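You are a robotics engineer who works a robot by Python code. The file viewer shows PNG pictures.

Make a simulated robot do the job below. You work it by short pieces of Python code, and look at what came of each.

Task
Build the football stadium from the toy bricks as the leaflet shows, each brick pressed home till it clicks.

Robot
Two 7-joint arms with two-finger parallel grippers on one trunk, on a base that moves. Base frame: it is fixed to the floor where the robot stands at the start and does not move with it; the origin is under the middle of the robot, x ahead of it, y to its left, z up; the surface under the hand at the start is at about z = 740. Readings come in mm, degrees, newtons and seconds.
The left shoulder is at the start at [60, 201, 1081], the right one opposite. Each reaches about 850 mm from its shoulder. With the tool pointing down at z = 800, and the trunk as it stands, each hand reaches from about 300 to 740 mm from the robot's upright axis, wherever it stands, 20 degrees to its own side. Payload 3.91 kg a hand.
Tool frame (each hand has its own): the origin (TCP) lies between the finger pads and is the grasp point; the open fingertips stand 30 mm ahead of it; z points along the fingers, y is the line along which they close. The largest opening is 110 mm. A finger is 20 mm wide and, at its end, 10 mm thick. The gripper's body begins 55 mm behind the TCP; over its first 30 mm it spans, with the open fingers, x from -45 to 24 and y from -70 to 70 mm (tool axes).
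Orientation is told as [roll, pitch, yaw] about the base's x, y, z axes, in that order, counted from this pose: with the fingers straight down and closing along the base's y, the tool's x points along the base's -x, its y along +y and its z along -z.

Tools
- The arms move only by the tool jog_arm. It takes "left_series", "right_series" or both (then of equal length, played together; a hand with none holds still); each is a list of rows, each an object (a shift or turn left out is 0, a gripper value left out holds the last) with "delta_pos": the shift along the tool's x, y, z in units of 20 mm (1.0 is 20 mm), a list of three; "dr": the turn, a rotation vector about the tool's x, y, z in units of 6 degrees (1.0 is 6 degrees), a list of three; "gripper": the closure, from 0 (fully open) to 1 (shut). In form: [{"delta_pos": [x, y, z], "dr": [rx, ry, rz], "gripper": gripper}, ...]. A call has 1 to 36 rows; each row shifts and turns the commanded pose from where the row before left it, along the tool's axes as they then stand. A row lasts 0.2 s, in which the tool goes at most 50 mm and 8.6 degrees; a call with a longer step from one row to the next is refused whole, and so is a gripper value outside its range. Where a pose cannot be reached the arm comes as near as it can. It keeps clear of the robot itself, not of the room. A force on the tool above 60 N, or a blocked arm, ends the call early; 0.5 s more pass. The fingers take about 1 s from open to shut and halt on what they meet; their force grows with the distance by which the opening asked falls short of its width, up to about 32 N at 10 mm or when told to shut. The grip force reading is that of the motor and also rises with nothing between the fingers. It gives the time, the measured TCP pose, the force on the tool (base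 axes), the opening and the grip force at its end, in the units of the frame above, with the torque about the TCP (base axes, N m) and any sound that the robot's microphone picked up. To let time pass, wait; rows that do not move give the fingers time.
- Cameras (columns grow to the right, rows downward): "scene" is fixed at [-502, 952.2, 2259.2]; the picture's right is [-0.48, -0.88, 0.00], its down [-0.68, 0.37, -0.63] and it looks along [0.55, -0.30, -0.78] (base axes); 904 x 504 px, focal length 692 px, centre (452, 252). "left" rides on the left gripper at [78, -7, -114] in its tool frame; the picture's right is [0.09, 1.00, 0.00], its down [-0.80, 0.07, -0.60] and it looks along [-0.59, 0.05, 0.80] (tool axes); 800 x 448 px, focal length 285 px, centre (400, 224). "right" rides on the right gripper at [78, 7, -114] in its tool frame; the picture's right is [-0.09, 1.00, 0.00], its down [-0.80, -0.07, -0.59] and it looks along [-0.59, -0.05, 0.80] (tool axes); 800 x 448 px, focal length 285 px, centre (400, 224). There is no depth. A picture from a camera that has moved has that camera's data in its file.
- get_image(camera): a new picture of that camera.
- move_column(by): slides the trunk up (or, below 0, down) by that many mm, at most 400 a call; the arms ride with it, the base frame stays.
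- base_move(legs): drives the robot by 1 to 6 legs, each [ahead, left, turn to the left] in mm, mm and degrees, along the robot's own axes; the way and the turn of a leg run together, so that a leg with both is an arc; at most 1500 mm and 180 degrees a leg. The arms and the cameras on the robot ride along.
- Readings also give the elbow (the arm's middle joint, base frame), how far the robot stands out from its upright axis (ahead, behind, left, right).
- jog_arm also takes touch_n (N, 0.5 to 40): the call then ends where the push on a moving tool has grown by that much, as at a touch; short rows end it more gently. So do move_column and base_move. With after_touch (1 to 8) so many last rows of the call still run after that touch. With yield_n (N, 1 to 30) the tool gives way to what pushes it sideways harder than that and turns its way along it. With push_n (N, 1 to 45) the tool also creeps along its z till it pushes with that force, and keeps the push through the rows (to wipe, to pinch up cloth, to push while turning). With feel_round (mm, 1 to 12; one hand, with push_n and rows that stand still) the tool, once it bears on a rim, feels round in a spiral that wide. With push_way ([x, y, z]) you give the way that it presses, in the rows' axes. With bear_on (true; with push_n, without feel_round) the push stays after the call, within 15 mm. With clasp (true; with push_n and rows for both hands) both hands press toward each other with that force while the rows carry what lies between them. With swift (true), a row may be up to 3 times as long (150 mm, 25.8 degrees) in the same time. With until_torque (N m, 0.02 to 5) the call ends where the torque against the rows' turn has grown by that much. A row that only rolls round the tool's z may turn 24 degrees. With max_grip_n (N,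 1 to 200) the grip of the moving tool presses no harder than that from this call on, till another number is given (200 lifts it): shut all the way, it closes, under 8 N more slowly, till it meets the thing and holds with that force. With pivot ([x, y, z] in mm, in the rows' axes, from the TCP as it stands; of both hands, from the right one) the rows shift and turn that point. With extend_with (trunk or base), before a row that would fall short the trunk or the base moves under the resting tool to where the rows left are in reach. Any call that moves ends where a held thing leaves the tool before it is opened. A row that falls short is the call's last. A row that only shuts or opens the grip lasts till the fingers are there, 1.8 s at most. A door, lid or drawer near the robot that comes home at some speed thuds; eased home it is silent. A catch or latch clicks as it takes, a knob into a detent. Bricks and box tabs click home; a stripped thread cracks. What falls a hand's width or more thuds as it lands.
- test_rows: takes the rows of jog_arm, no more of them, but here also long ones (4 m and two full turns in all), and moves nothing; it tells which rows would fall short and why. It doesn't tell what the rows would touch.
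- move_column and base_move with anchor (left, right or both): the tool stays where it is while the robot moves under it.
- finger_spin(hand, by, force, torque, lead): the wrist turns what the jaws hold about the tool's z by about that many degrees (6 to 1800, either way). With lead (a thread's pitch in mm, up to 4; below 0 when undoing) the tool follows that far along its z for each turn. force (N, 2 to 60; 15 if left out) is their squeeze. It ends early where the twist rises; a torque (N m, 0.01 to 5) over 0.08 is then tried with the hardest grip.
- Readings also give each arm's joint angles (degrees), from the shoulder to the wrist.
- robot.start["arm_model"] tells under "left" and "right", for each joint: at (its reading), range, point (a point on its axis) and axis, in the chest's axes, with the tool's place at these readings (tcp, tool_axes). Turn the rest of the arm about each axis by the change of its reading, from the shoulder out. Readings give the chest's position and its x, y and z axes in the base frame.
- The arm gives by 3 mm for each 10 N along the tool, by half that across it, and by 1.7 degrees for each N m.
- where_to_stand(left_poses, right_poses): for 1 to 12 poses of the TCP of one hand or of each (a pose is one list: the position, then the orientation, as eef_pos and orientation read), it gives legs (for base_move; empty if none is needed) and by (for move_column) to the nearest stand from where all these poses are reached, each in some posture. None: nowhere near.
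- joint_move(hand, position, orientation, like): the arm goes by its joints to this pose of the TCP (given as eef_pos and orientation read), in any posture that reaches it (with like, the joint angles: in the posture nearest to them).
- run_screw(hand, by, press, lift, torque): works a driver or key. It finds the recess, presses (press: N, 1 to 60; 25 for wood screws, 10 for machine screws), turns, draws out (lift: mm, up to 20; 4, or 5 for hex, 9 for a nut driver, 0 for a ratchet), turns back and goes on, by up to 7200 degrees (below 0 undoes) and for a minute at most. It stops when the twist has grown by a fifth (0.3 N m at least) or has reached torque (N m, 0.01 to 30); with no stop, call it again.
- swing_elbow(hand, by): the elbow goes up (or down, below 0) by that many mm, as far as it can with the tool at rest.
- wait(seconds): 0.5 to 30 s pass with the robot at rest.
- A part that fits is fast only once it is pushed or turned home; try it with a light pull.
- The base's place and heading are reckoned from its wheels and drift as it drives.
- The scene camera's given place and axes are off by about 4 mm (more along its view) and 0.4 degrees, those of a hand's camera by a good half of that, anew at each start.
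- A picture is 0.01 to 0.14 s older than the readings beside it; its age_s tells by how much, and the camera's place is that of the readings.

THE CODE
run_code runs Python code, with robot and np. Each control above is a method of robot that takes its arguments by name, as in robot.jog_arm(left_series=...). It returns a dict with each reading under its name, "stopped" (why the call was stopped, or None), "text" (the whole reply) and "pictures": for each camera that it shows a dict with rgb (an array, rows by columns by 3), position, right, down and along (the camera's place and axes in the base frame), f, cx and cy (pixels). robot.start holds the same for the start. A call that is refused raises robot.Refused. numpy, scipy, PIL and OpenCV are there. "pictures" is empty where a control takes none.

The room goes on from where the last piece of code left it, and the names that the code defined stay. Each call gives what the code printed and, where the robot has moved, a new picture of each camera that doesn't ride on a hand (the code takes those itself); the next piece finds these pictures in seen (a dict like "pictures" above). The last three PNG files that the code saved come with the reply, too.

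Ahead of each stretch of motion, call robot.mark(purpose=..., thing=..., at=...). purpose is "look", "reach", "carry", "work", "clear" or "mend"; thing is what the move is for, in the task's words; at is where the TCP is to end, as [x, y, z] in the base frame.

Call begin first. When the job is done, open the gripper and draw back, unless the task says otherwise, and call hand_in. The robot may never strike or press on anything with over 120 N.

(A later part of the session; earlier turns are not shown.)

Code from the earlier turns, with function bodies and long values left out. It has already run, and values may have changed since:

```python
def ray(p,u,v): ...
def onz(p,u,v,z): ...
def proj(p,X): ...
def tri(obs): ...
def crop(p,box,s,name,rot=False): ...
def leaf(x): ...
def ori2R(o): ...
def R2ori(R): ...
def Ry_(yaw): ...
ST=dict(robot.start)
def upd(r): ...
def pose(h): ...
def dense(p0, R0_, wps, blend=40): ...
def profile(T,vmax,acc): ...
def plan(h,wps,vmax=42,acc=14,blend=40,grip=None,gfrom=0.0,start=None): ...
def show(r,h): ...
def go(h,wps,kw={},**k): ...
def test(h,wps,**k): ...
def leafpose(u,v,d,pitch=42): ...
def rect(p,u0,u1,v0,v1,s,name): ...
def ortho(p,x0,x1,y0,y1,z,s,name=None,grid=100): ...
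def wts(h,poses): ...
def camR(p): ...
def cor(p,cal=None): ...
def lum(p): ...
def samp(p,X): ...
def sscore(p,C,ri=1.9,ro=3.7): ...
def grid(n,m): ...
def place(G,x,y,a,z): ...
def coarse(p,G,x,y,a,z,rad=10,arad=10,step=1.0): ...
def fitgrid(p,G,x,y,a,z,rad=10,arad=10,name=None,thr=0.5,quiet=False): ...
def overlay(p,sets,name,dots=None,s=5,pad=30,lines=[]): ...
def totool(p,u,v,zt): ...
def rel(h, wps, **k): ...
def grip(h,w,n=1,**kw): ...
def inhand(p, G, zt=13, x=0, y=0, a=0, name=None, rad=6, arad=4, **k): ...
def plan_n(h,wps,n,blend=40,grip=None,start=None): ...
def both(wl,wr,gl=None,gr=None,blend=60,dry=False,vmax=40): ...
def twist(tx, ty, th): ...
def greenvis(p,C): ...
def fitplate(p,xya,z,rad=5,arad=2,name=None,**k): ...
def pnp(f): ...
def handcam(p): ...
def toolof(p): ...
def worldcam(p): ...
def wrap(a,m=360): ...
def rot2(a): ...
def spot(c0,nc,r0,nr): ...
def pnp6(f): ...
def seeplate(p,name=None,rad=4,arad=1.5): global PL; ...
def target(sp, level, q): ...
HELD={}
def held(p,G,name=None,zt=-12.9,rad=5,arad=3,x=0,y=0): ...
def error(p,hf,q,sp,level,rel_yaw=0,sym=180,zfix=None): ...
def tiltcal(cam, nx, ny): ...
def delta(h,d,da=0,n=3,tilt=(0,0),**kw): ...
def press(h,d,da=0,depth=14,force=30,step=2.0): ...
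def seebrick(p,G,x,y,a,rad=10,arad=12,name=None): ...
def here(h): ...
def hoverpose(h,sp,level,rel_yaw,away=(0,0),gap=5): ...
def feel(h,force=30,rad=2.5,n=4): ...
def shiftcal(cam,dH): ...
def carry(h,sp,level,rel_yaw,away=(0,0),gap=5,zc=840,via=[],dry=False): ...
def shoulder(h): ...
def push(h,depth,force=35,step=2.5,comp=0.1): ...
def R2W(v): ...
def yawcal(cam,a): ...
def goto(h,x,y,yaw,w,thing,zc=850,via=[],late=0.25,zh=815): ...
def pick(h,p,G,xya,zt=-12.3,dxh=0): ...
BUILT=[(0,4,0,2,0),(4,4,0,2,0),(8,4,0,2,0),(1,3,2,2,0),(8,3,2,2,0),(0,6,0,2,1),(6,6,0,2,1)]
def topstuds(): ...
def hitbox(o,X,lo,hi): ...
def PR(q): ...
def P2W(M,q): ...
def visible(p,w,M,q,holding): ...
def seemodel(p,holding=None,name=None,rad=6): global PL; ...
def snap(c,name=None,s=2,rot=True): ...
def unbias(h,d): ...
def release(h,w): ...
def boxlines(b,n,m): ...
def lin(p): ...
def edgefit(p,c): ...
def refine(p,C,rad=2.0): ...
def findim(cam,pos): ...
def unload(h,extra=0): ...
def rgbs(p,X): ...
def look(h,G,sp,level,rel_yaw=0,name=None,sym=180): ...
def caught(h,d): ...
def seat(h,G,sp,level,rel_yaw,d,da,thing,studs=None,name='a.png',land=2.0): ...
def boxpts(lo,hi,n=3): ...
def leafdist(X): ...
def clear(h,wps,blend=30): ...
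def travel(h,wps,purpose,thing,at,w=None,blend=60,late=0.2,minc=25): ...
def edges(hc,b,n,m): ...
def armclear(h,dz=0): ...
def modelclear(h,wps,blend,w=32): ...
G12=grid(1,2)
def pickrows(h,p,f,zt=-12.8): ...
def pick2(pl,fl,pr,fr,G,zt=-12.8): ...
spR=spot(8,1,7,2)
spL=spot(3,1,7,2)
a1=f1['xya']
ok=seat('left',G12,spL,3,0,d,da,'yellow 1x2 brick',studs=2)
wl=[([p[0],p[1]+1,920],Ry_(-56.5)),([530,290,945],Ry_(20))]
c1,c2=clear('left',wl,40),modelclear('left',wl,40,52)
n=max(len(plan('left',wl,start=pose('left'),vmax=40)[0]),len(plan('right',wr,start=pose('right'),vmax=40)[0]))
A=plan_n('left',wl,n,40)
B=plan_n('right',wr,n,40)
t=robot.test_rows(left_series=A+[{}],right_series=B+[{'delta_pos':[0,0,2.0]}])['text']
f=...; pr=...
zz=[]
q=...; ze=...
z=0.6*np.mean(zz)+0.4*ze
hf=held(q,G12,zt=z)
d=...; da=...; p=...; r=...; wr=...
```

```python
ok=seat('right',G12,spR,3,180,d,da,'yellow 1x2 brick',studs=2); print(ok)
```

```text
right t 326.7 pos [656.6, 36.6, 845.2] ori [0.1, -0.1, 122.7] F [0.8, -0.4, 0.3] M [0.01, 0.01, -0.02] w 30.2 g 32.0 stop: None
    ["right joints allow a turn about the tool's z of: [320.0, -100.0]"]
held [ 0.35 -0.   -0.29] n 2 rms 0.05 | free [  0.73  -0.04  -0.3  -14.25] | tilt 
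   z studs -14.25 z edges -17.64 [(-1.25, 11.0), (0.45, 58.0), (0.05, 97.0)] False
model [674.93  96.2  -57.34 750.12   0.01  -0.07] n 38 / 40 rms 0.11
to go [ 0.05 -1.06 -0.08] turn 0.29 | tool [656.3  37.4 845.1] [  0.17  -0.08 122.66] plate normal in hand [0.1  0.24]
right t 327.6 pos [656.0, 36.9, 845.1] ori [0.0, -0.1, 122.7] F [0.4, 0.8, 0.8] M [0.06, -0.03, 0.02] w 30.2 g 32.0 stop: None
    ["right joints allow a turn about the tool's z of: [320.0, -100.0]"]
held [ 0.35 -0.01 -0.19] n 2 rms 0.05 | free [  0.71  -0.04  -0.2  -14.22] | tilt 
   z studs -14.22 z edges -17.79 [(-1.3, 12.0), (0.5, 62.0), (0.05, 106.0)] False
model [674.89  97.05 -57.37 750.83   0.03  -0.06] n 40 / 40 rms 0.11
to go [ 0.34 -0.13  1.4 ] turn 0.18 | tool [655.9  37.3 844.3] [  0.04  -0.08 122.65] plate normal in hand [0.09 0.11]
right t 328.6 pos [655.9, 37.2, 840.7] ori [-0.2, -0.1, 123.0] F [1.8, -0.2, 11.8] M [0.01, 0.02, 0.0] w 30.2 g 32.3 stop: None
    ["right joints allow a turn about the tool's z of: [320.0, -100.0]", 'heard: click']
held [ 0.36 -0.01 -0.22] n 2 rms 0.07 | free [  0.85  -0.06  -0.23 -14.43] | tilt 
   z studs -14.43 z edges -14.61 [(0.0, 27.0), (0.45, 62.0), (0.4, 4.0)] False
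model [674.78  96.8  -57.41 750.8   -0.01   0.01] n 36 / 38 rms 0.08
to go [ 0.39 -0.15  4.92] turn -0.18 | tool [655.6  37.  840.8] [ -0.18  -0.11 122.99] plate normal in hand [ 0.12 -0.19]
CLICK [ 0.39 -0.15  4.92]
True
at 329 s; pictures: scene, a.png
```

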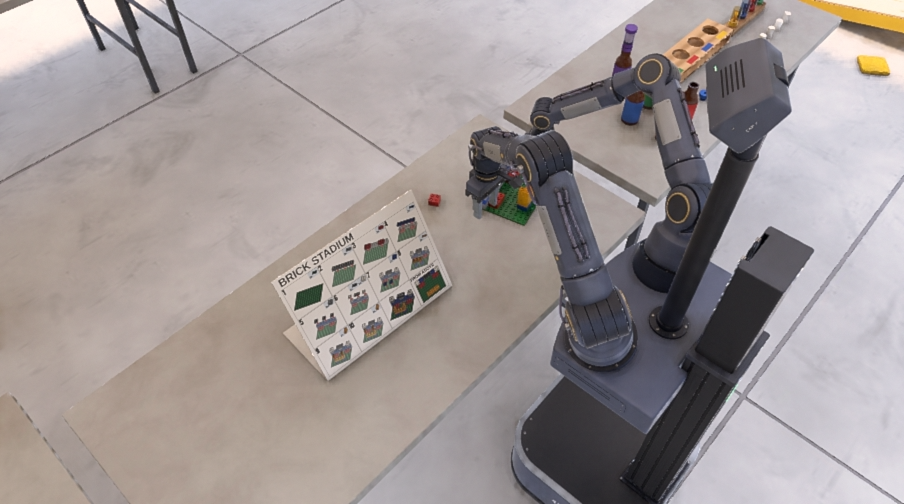

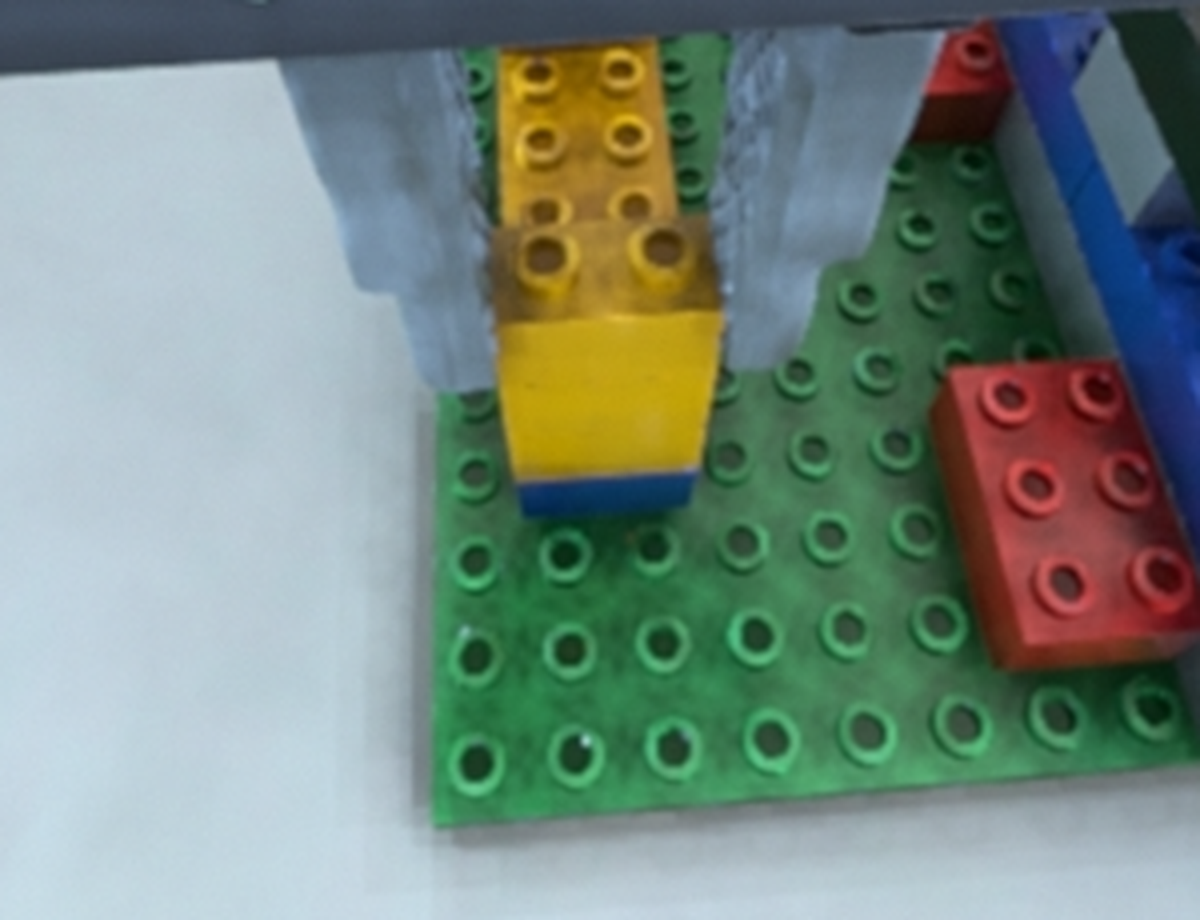

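```python
BUILT.append((8,1,7,2,3))
robot.mark(purpose='clear',thing='yellow 1x2 brick',at=[540.,-90.,960.])
release('right',56)
p=here('right'); wr=[([p[0],p[1],915],Ry_(122.7)),([540,-90,960],Ry_(110))]
if modelclear('right',wr,35,56)>5: travel('right',wr,'clear','yellow 1x2 brick',[540,-90,960],w=80,blend=35,late=0.4)
pl=snap('left','a.png'); pr=snap('right')
q,info=seemodel(pl,None,name='b.png')
for M,e,o in zip(info['M'],info['e'],info['ok']):
    if M[2]>0 and (not o or e>0.5): print('stud',M,round(float(e),2),o)
for lv in range(5):
    k=np.isclose(info['M'][:,2],19.2*lv)&info['ok']; print('level',lv,'studs',k.sum(),'mean err px',info['e'][k].mean().round(2) if k.any() else None)
crop(pl,(480,170,800,448),4,'c.png',True)
```

```text
right t 329.5 pos [653.5, 35.5, 840.8] ori [-0.1, -0.1, 123.0] F [1.0, -0.3, 0.0] M [-0.03, 0.02, -0.01] w 56.3 g 0.1 stop: None
    ["right joints allow a turn about the tool's z of: [320.0, -100.0]"]
model clearance 11 [654.  36. 876.] (8, 1, 7, 2, 3)
leaflet clearance 347.0 at [654.  36. 875.]
right t 332.0 pos [540.6, -90.1, 962.6] ori [0.0, -0.1, 110.1] F [-0.4, -0.7, 0.3] M [0.0, -0.02, -0.02] w 80.1 g 0.0 stop: None
    ["right joints allow a turn about the tool's z of: [270.0, -110.0]"]
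elbow [314.7, -208.0, 1349.5]
model [672.58  96.26 -57.52 750.85   0.13   0.01] n 65 / 75 rms 0.12
stud [-72.   40.   19.2] 0.05 False
stud [-56.   40.   19.2] 0.22 False
stud [56.  40.  19.2] 0.11 False
stud [72.  40.  19.2] 0.53 True
level 0 studs 47 mean err px 0.13
level 1 studs 9 mean err px 0.14
level 2 studs 5 mean err px 0.16
level 3 studs 0 mean err px None
level 4 studs 4 mean err px 0.23
at 332 s; pictures: scene, a.png, b.png, c.png
```

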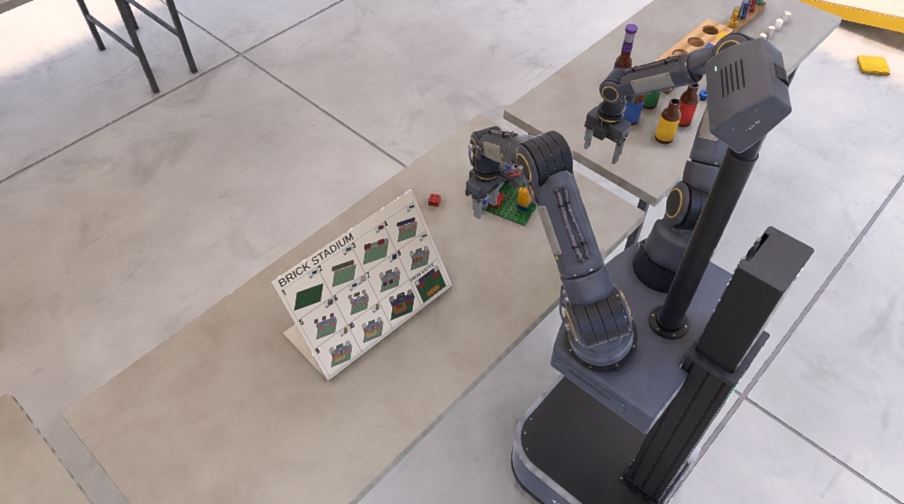

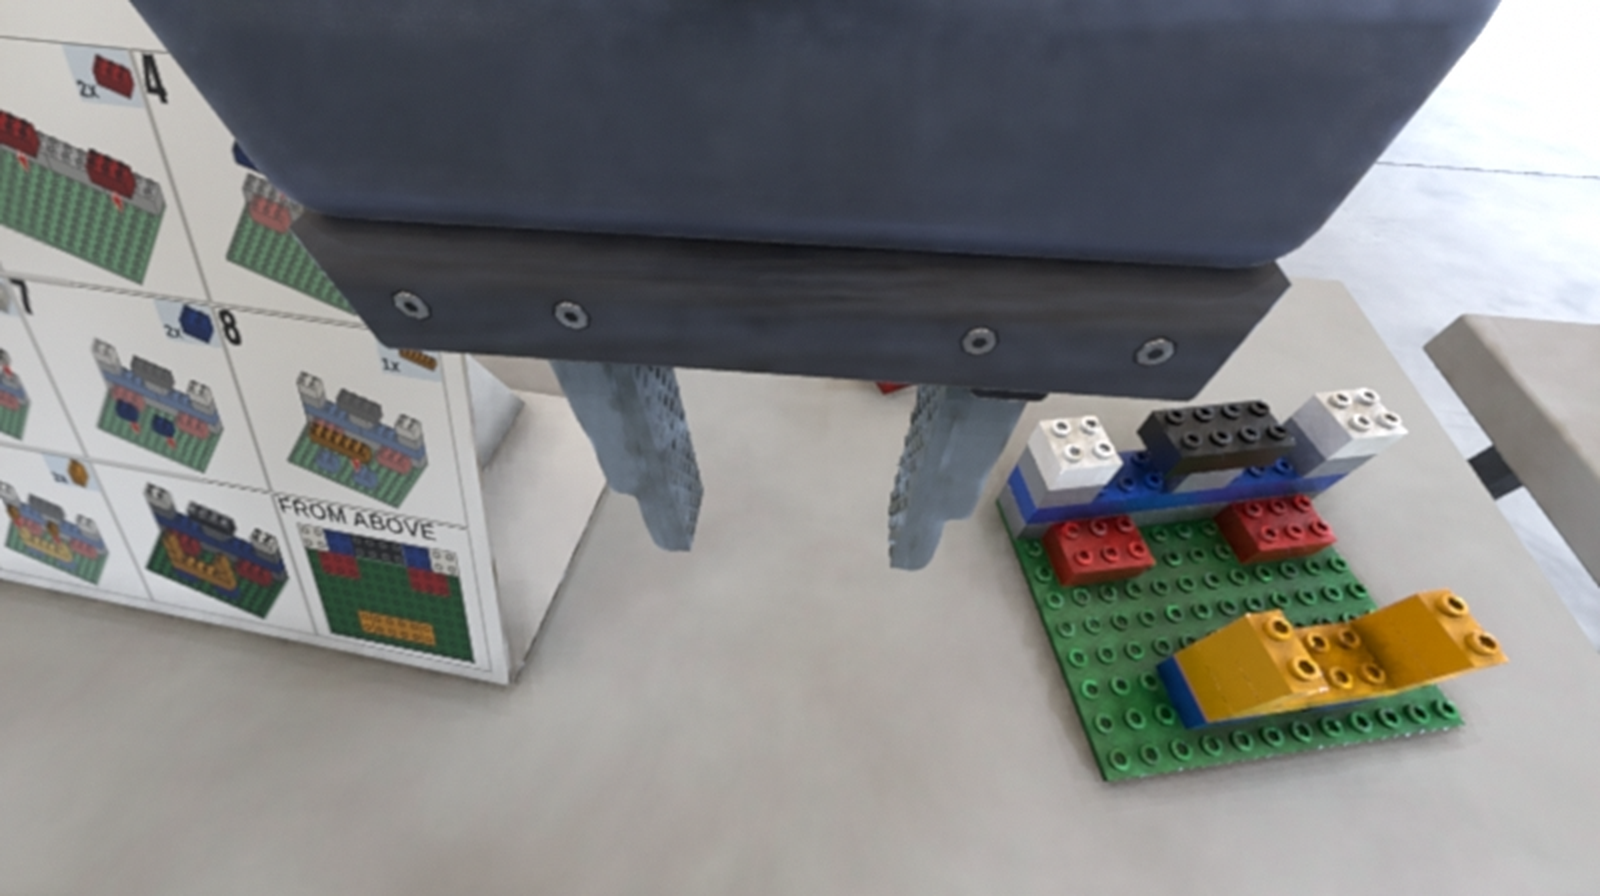

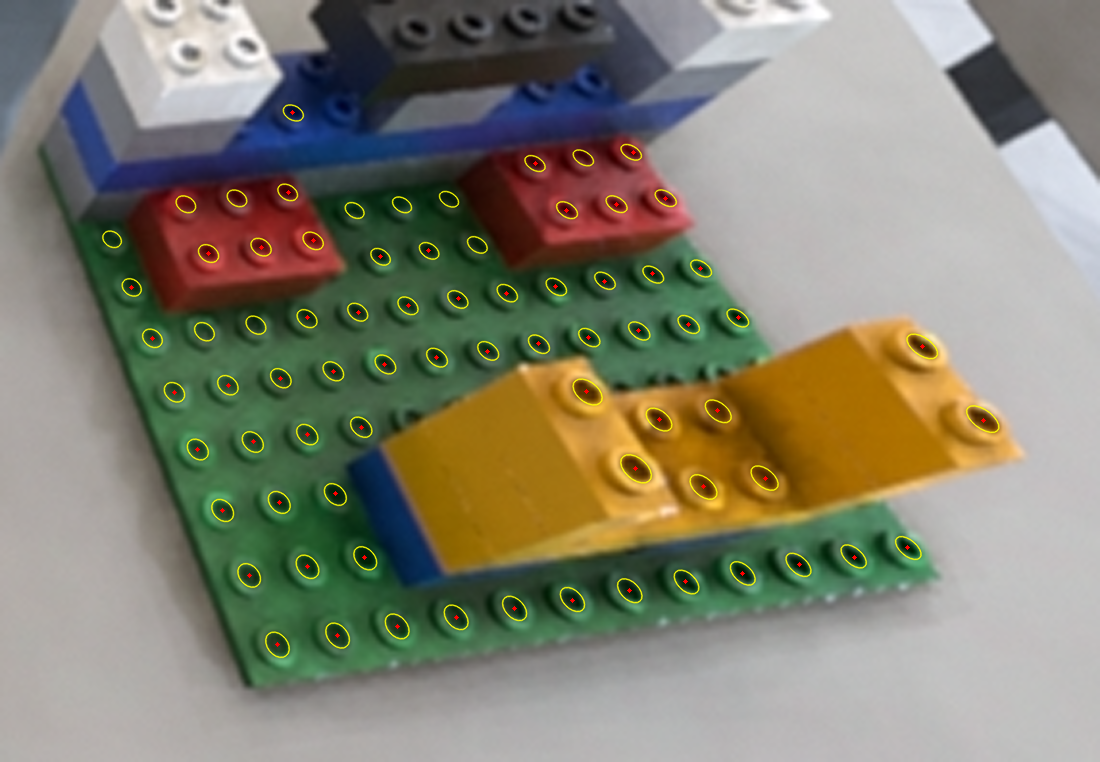

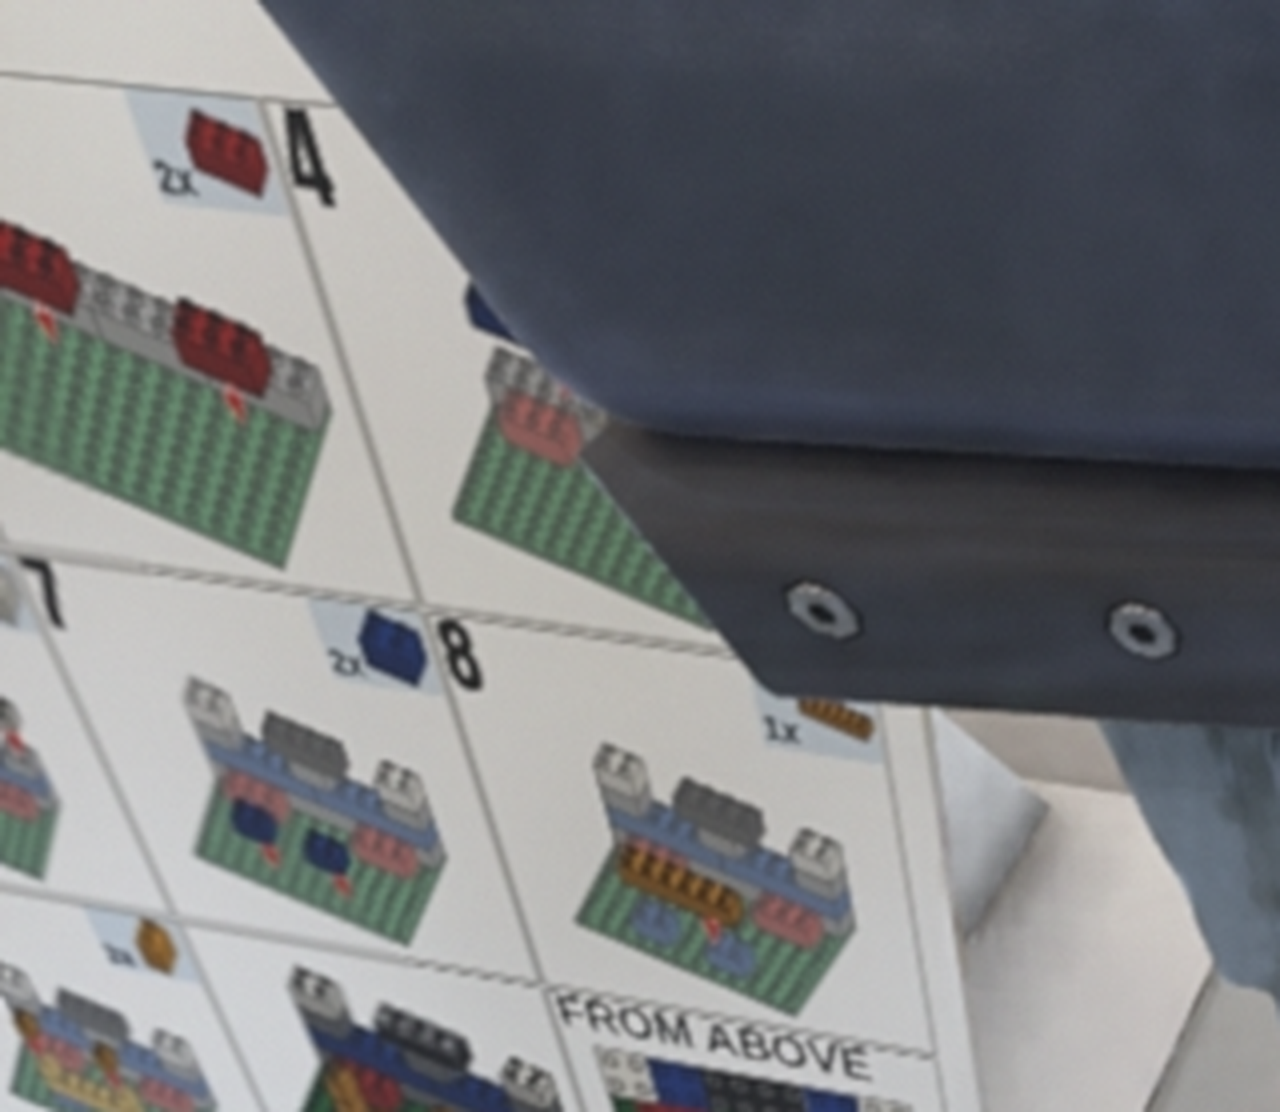

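```python
w=worldcam(pl); M=topstuds(); M4=M[(M[:,2]>70)&(M[:,1]>40)]
X=P2W(M4,q); C,sc=refine(w,X); e=np.linalg.norm(proj(w,C)-proj(w,X),axis=1)
print(np.c_[M4,e.round(2),sc.round(2)])
print('px per mm of height',np.linalg.norm(proj(w,X+[0,0,1])-proj(w,X),axis=1).round(2))
from PIL import Image
im=Image.fromarray(pl['rgb']).rotate(180)
A=im.crop((50,225,260,345)).resize((1260,720),Image.LANCZOS); A.save('a.png')
B=im.crop((485,180,770,400)).resize((1140,880),Image.LANCZOS); B.save('b.png')
print(here('left'),here('right'),ST['left_width'],ST['right_width'])
```

```text
[[-88.    72.    76.8    0.15   0.59]
 [-88.    56.    76.8    0.16   0.54]
 [-72.    72.    76.8    0.25   0.57]
 [-72.    56.    76.8    0.14   0.54]
 [-24.    72.    76.8    0.69   0.74]
 [-24.    56.    76.8    0.09   0.76]
 [ -8.    72.    76.8    0.44   0.72]
 [ -8.    56.    76.8    0.29   0.75]
 [  8.    72.    76.8    0.81   0.66]
 [  8.    56.    76.8    0.28   0.65]
 [ 24.    72.    76.8    0.59   0.76]
 [ 24.    56.    76.8    0.19   0.66]
 [ 72.    72.    76.8    0.25   0.58]
 [ 72.    56.    76.8    0.33   0.52]
 [ 88.    72.    76.8    0.32   0.49]
 [ 88.    56.    76.8    0.12   0.59]]
px per mm of height [0.7  0.71 0.72 0.73 0.79 0.81 0.82 0.84 0.84 0.86 0.87 0.89 0.94 0.97 0.97 1.  ]
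[531.9 290.1 945. ] [540.6 -90.1 962.6] 52.3 80.1
at 332 s; pictures: a.png, b.png
```

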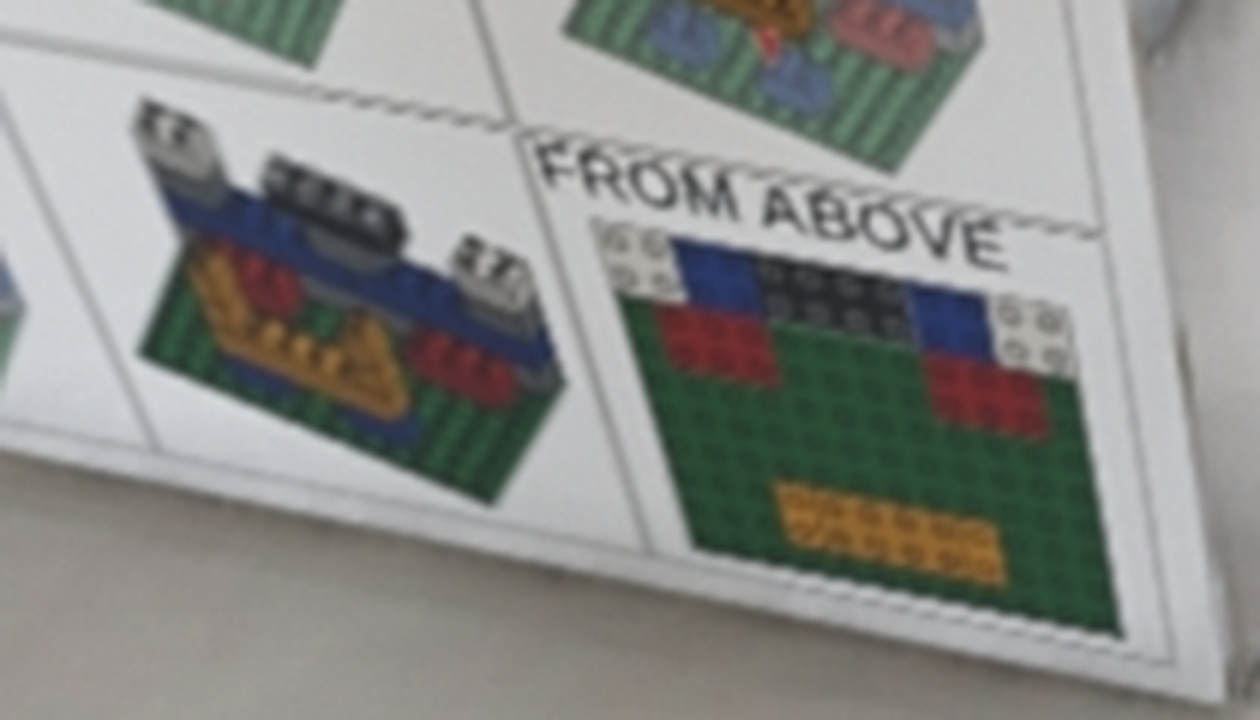

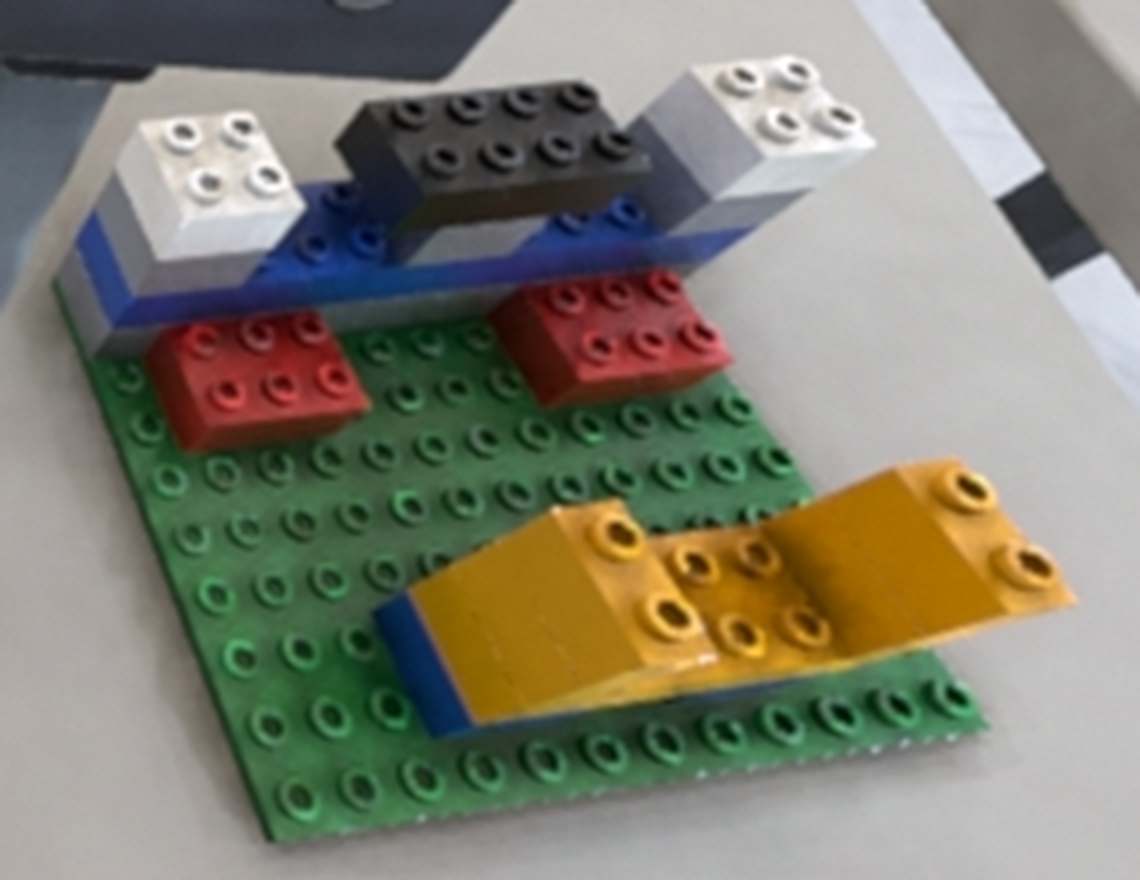

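Request:
hand_in()

```text
Handed in.
```

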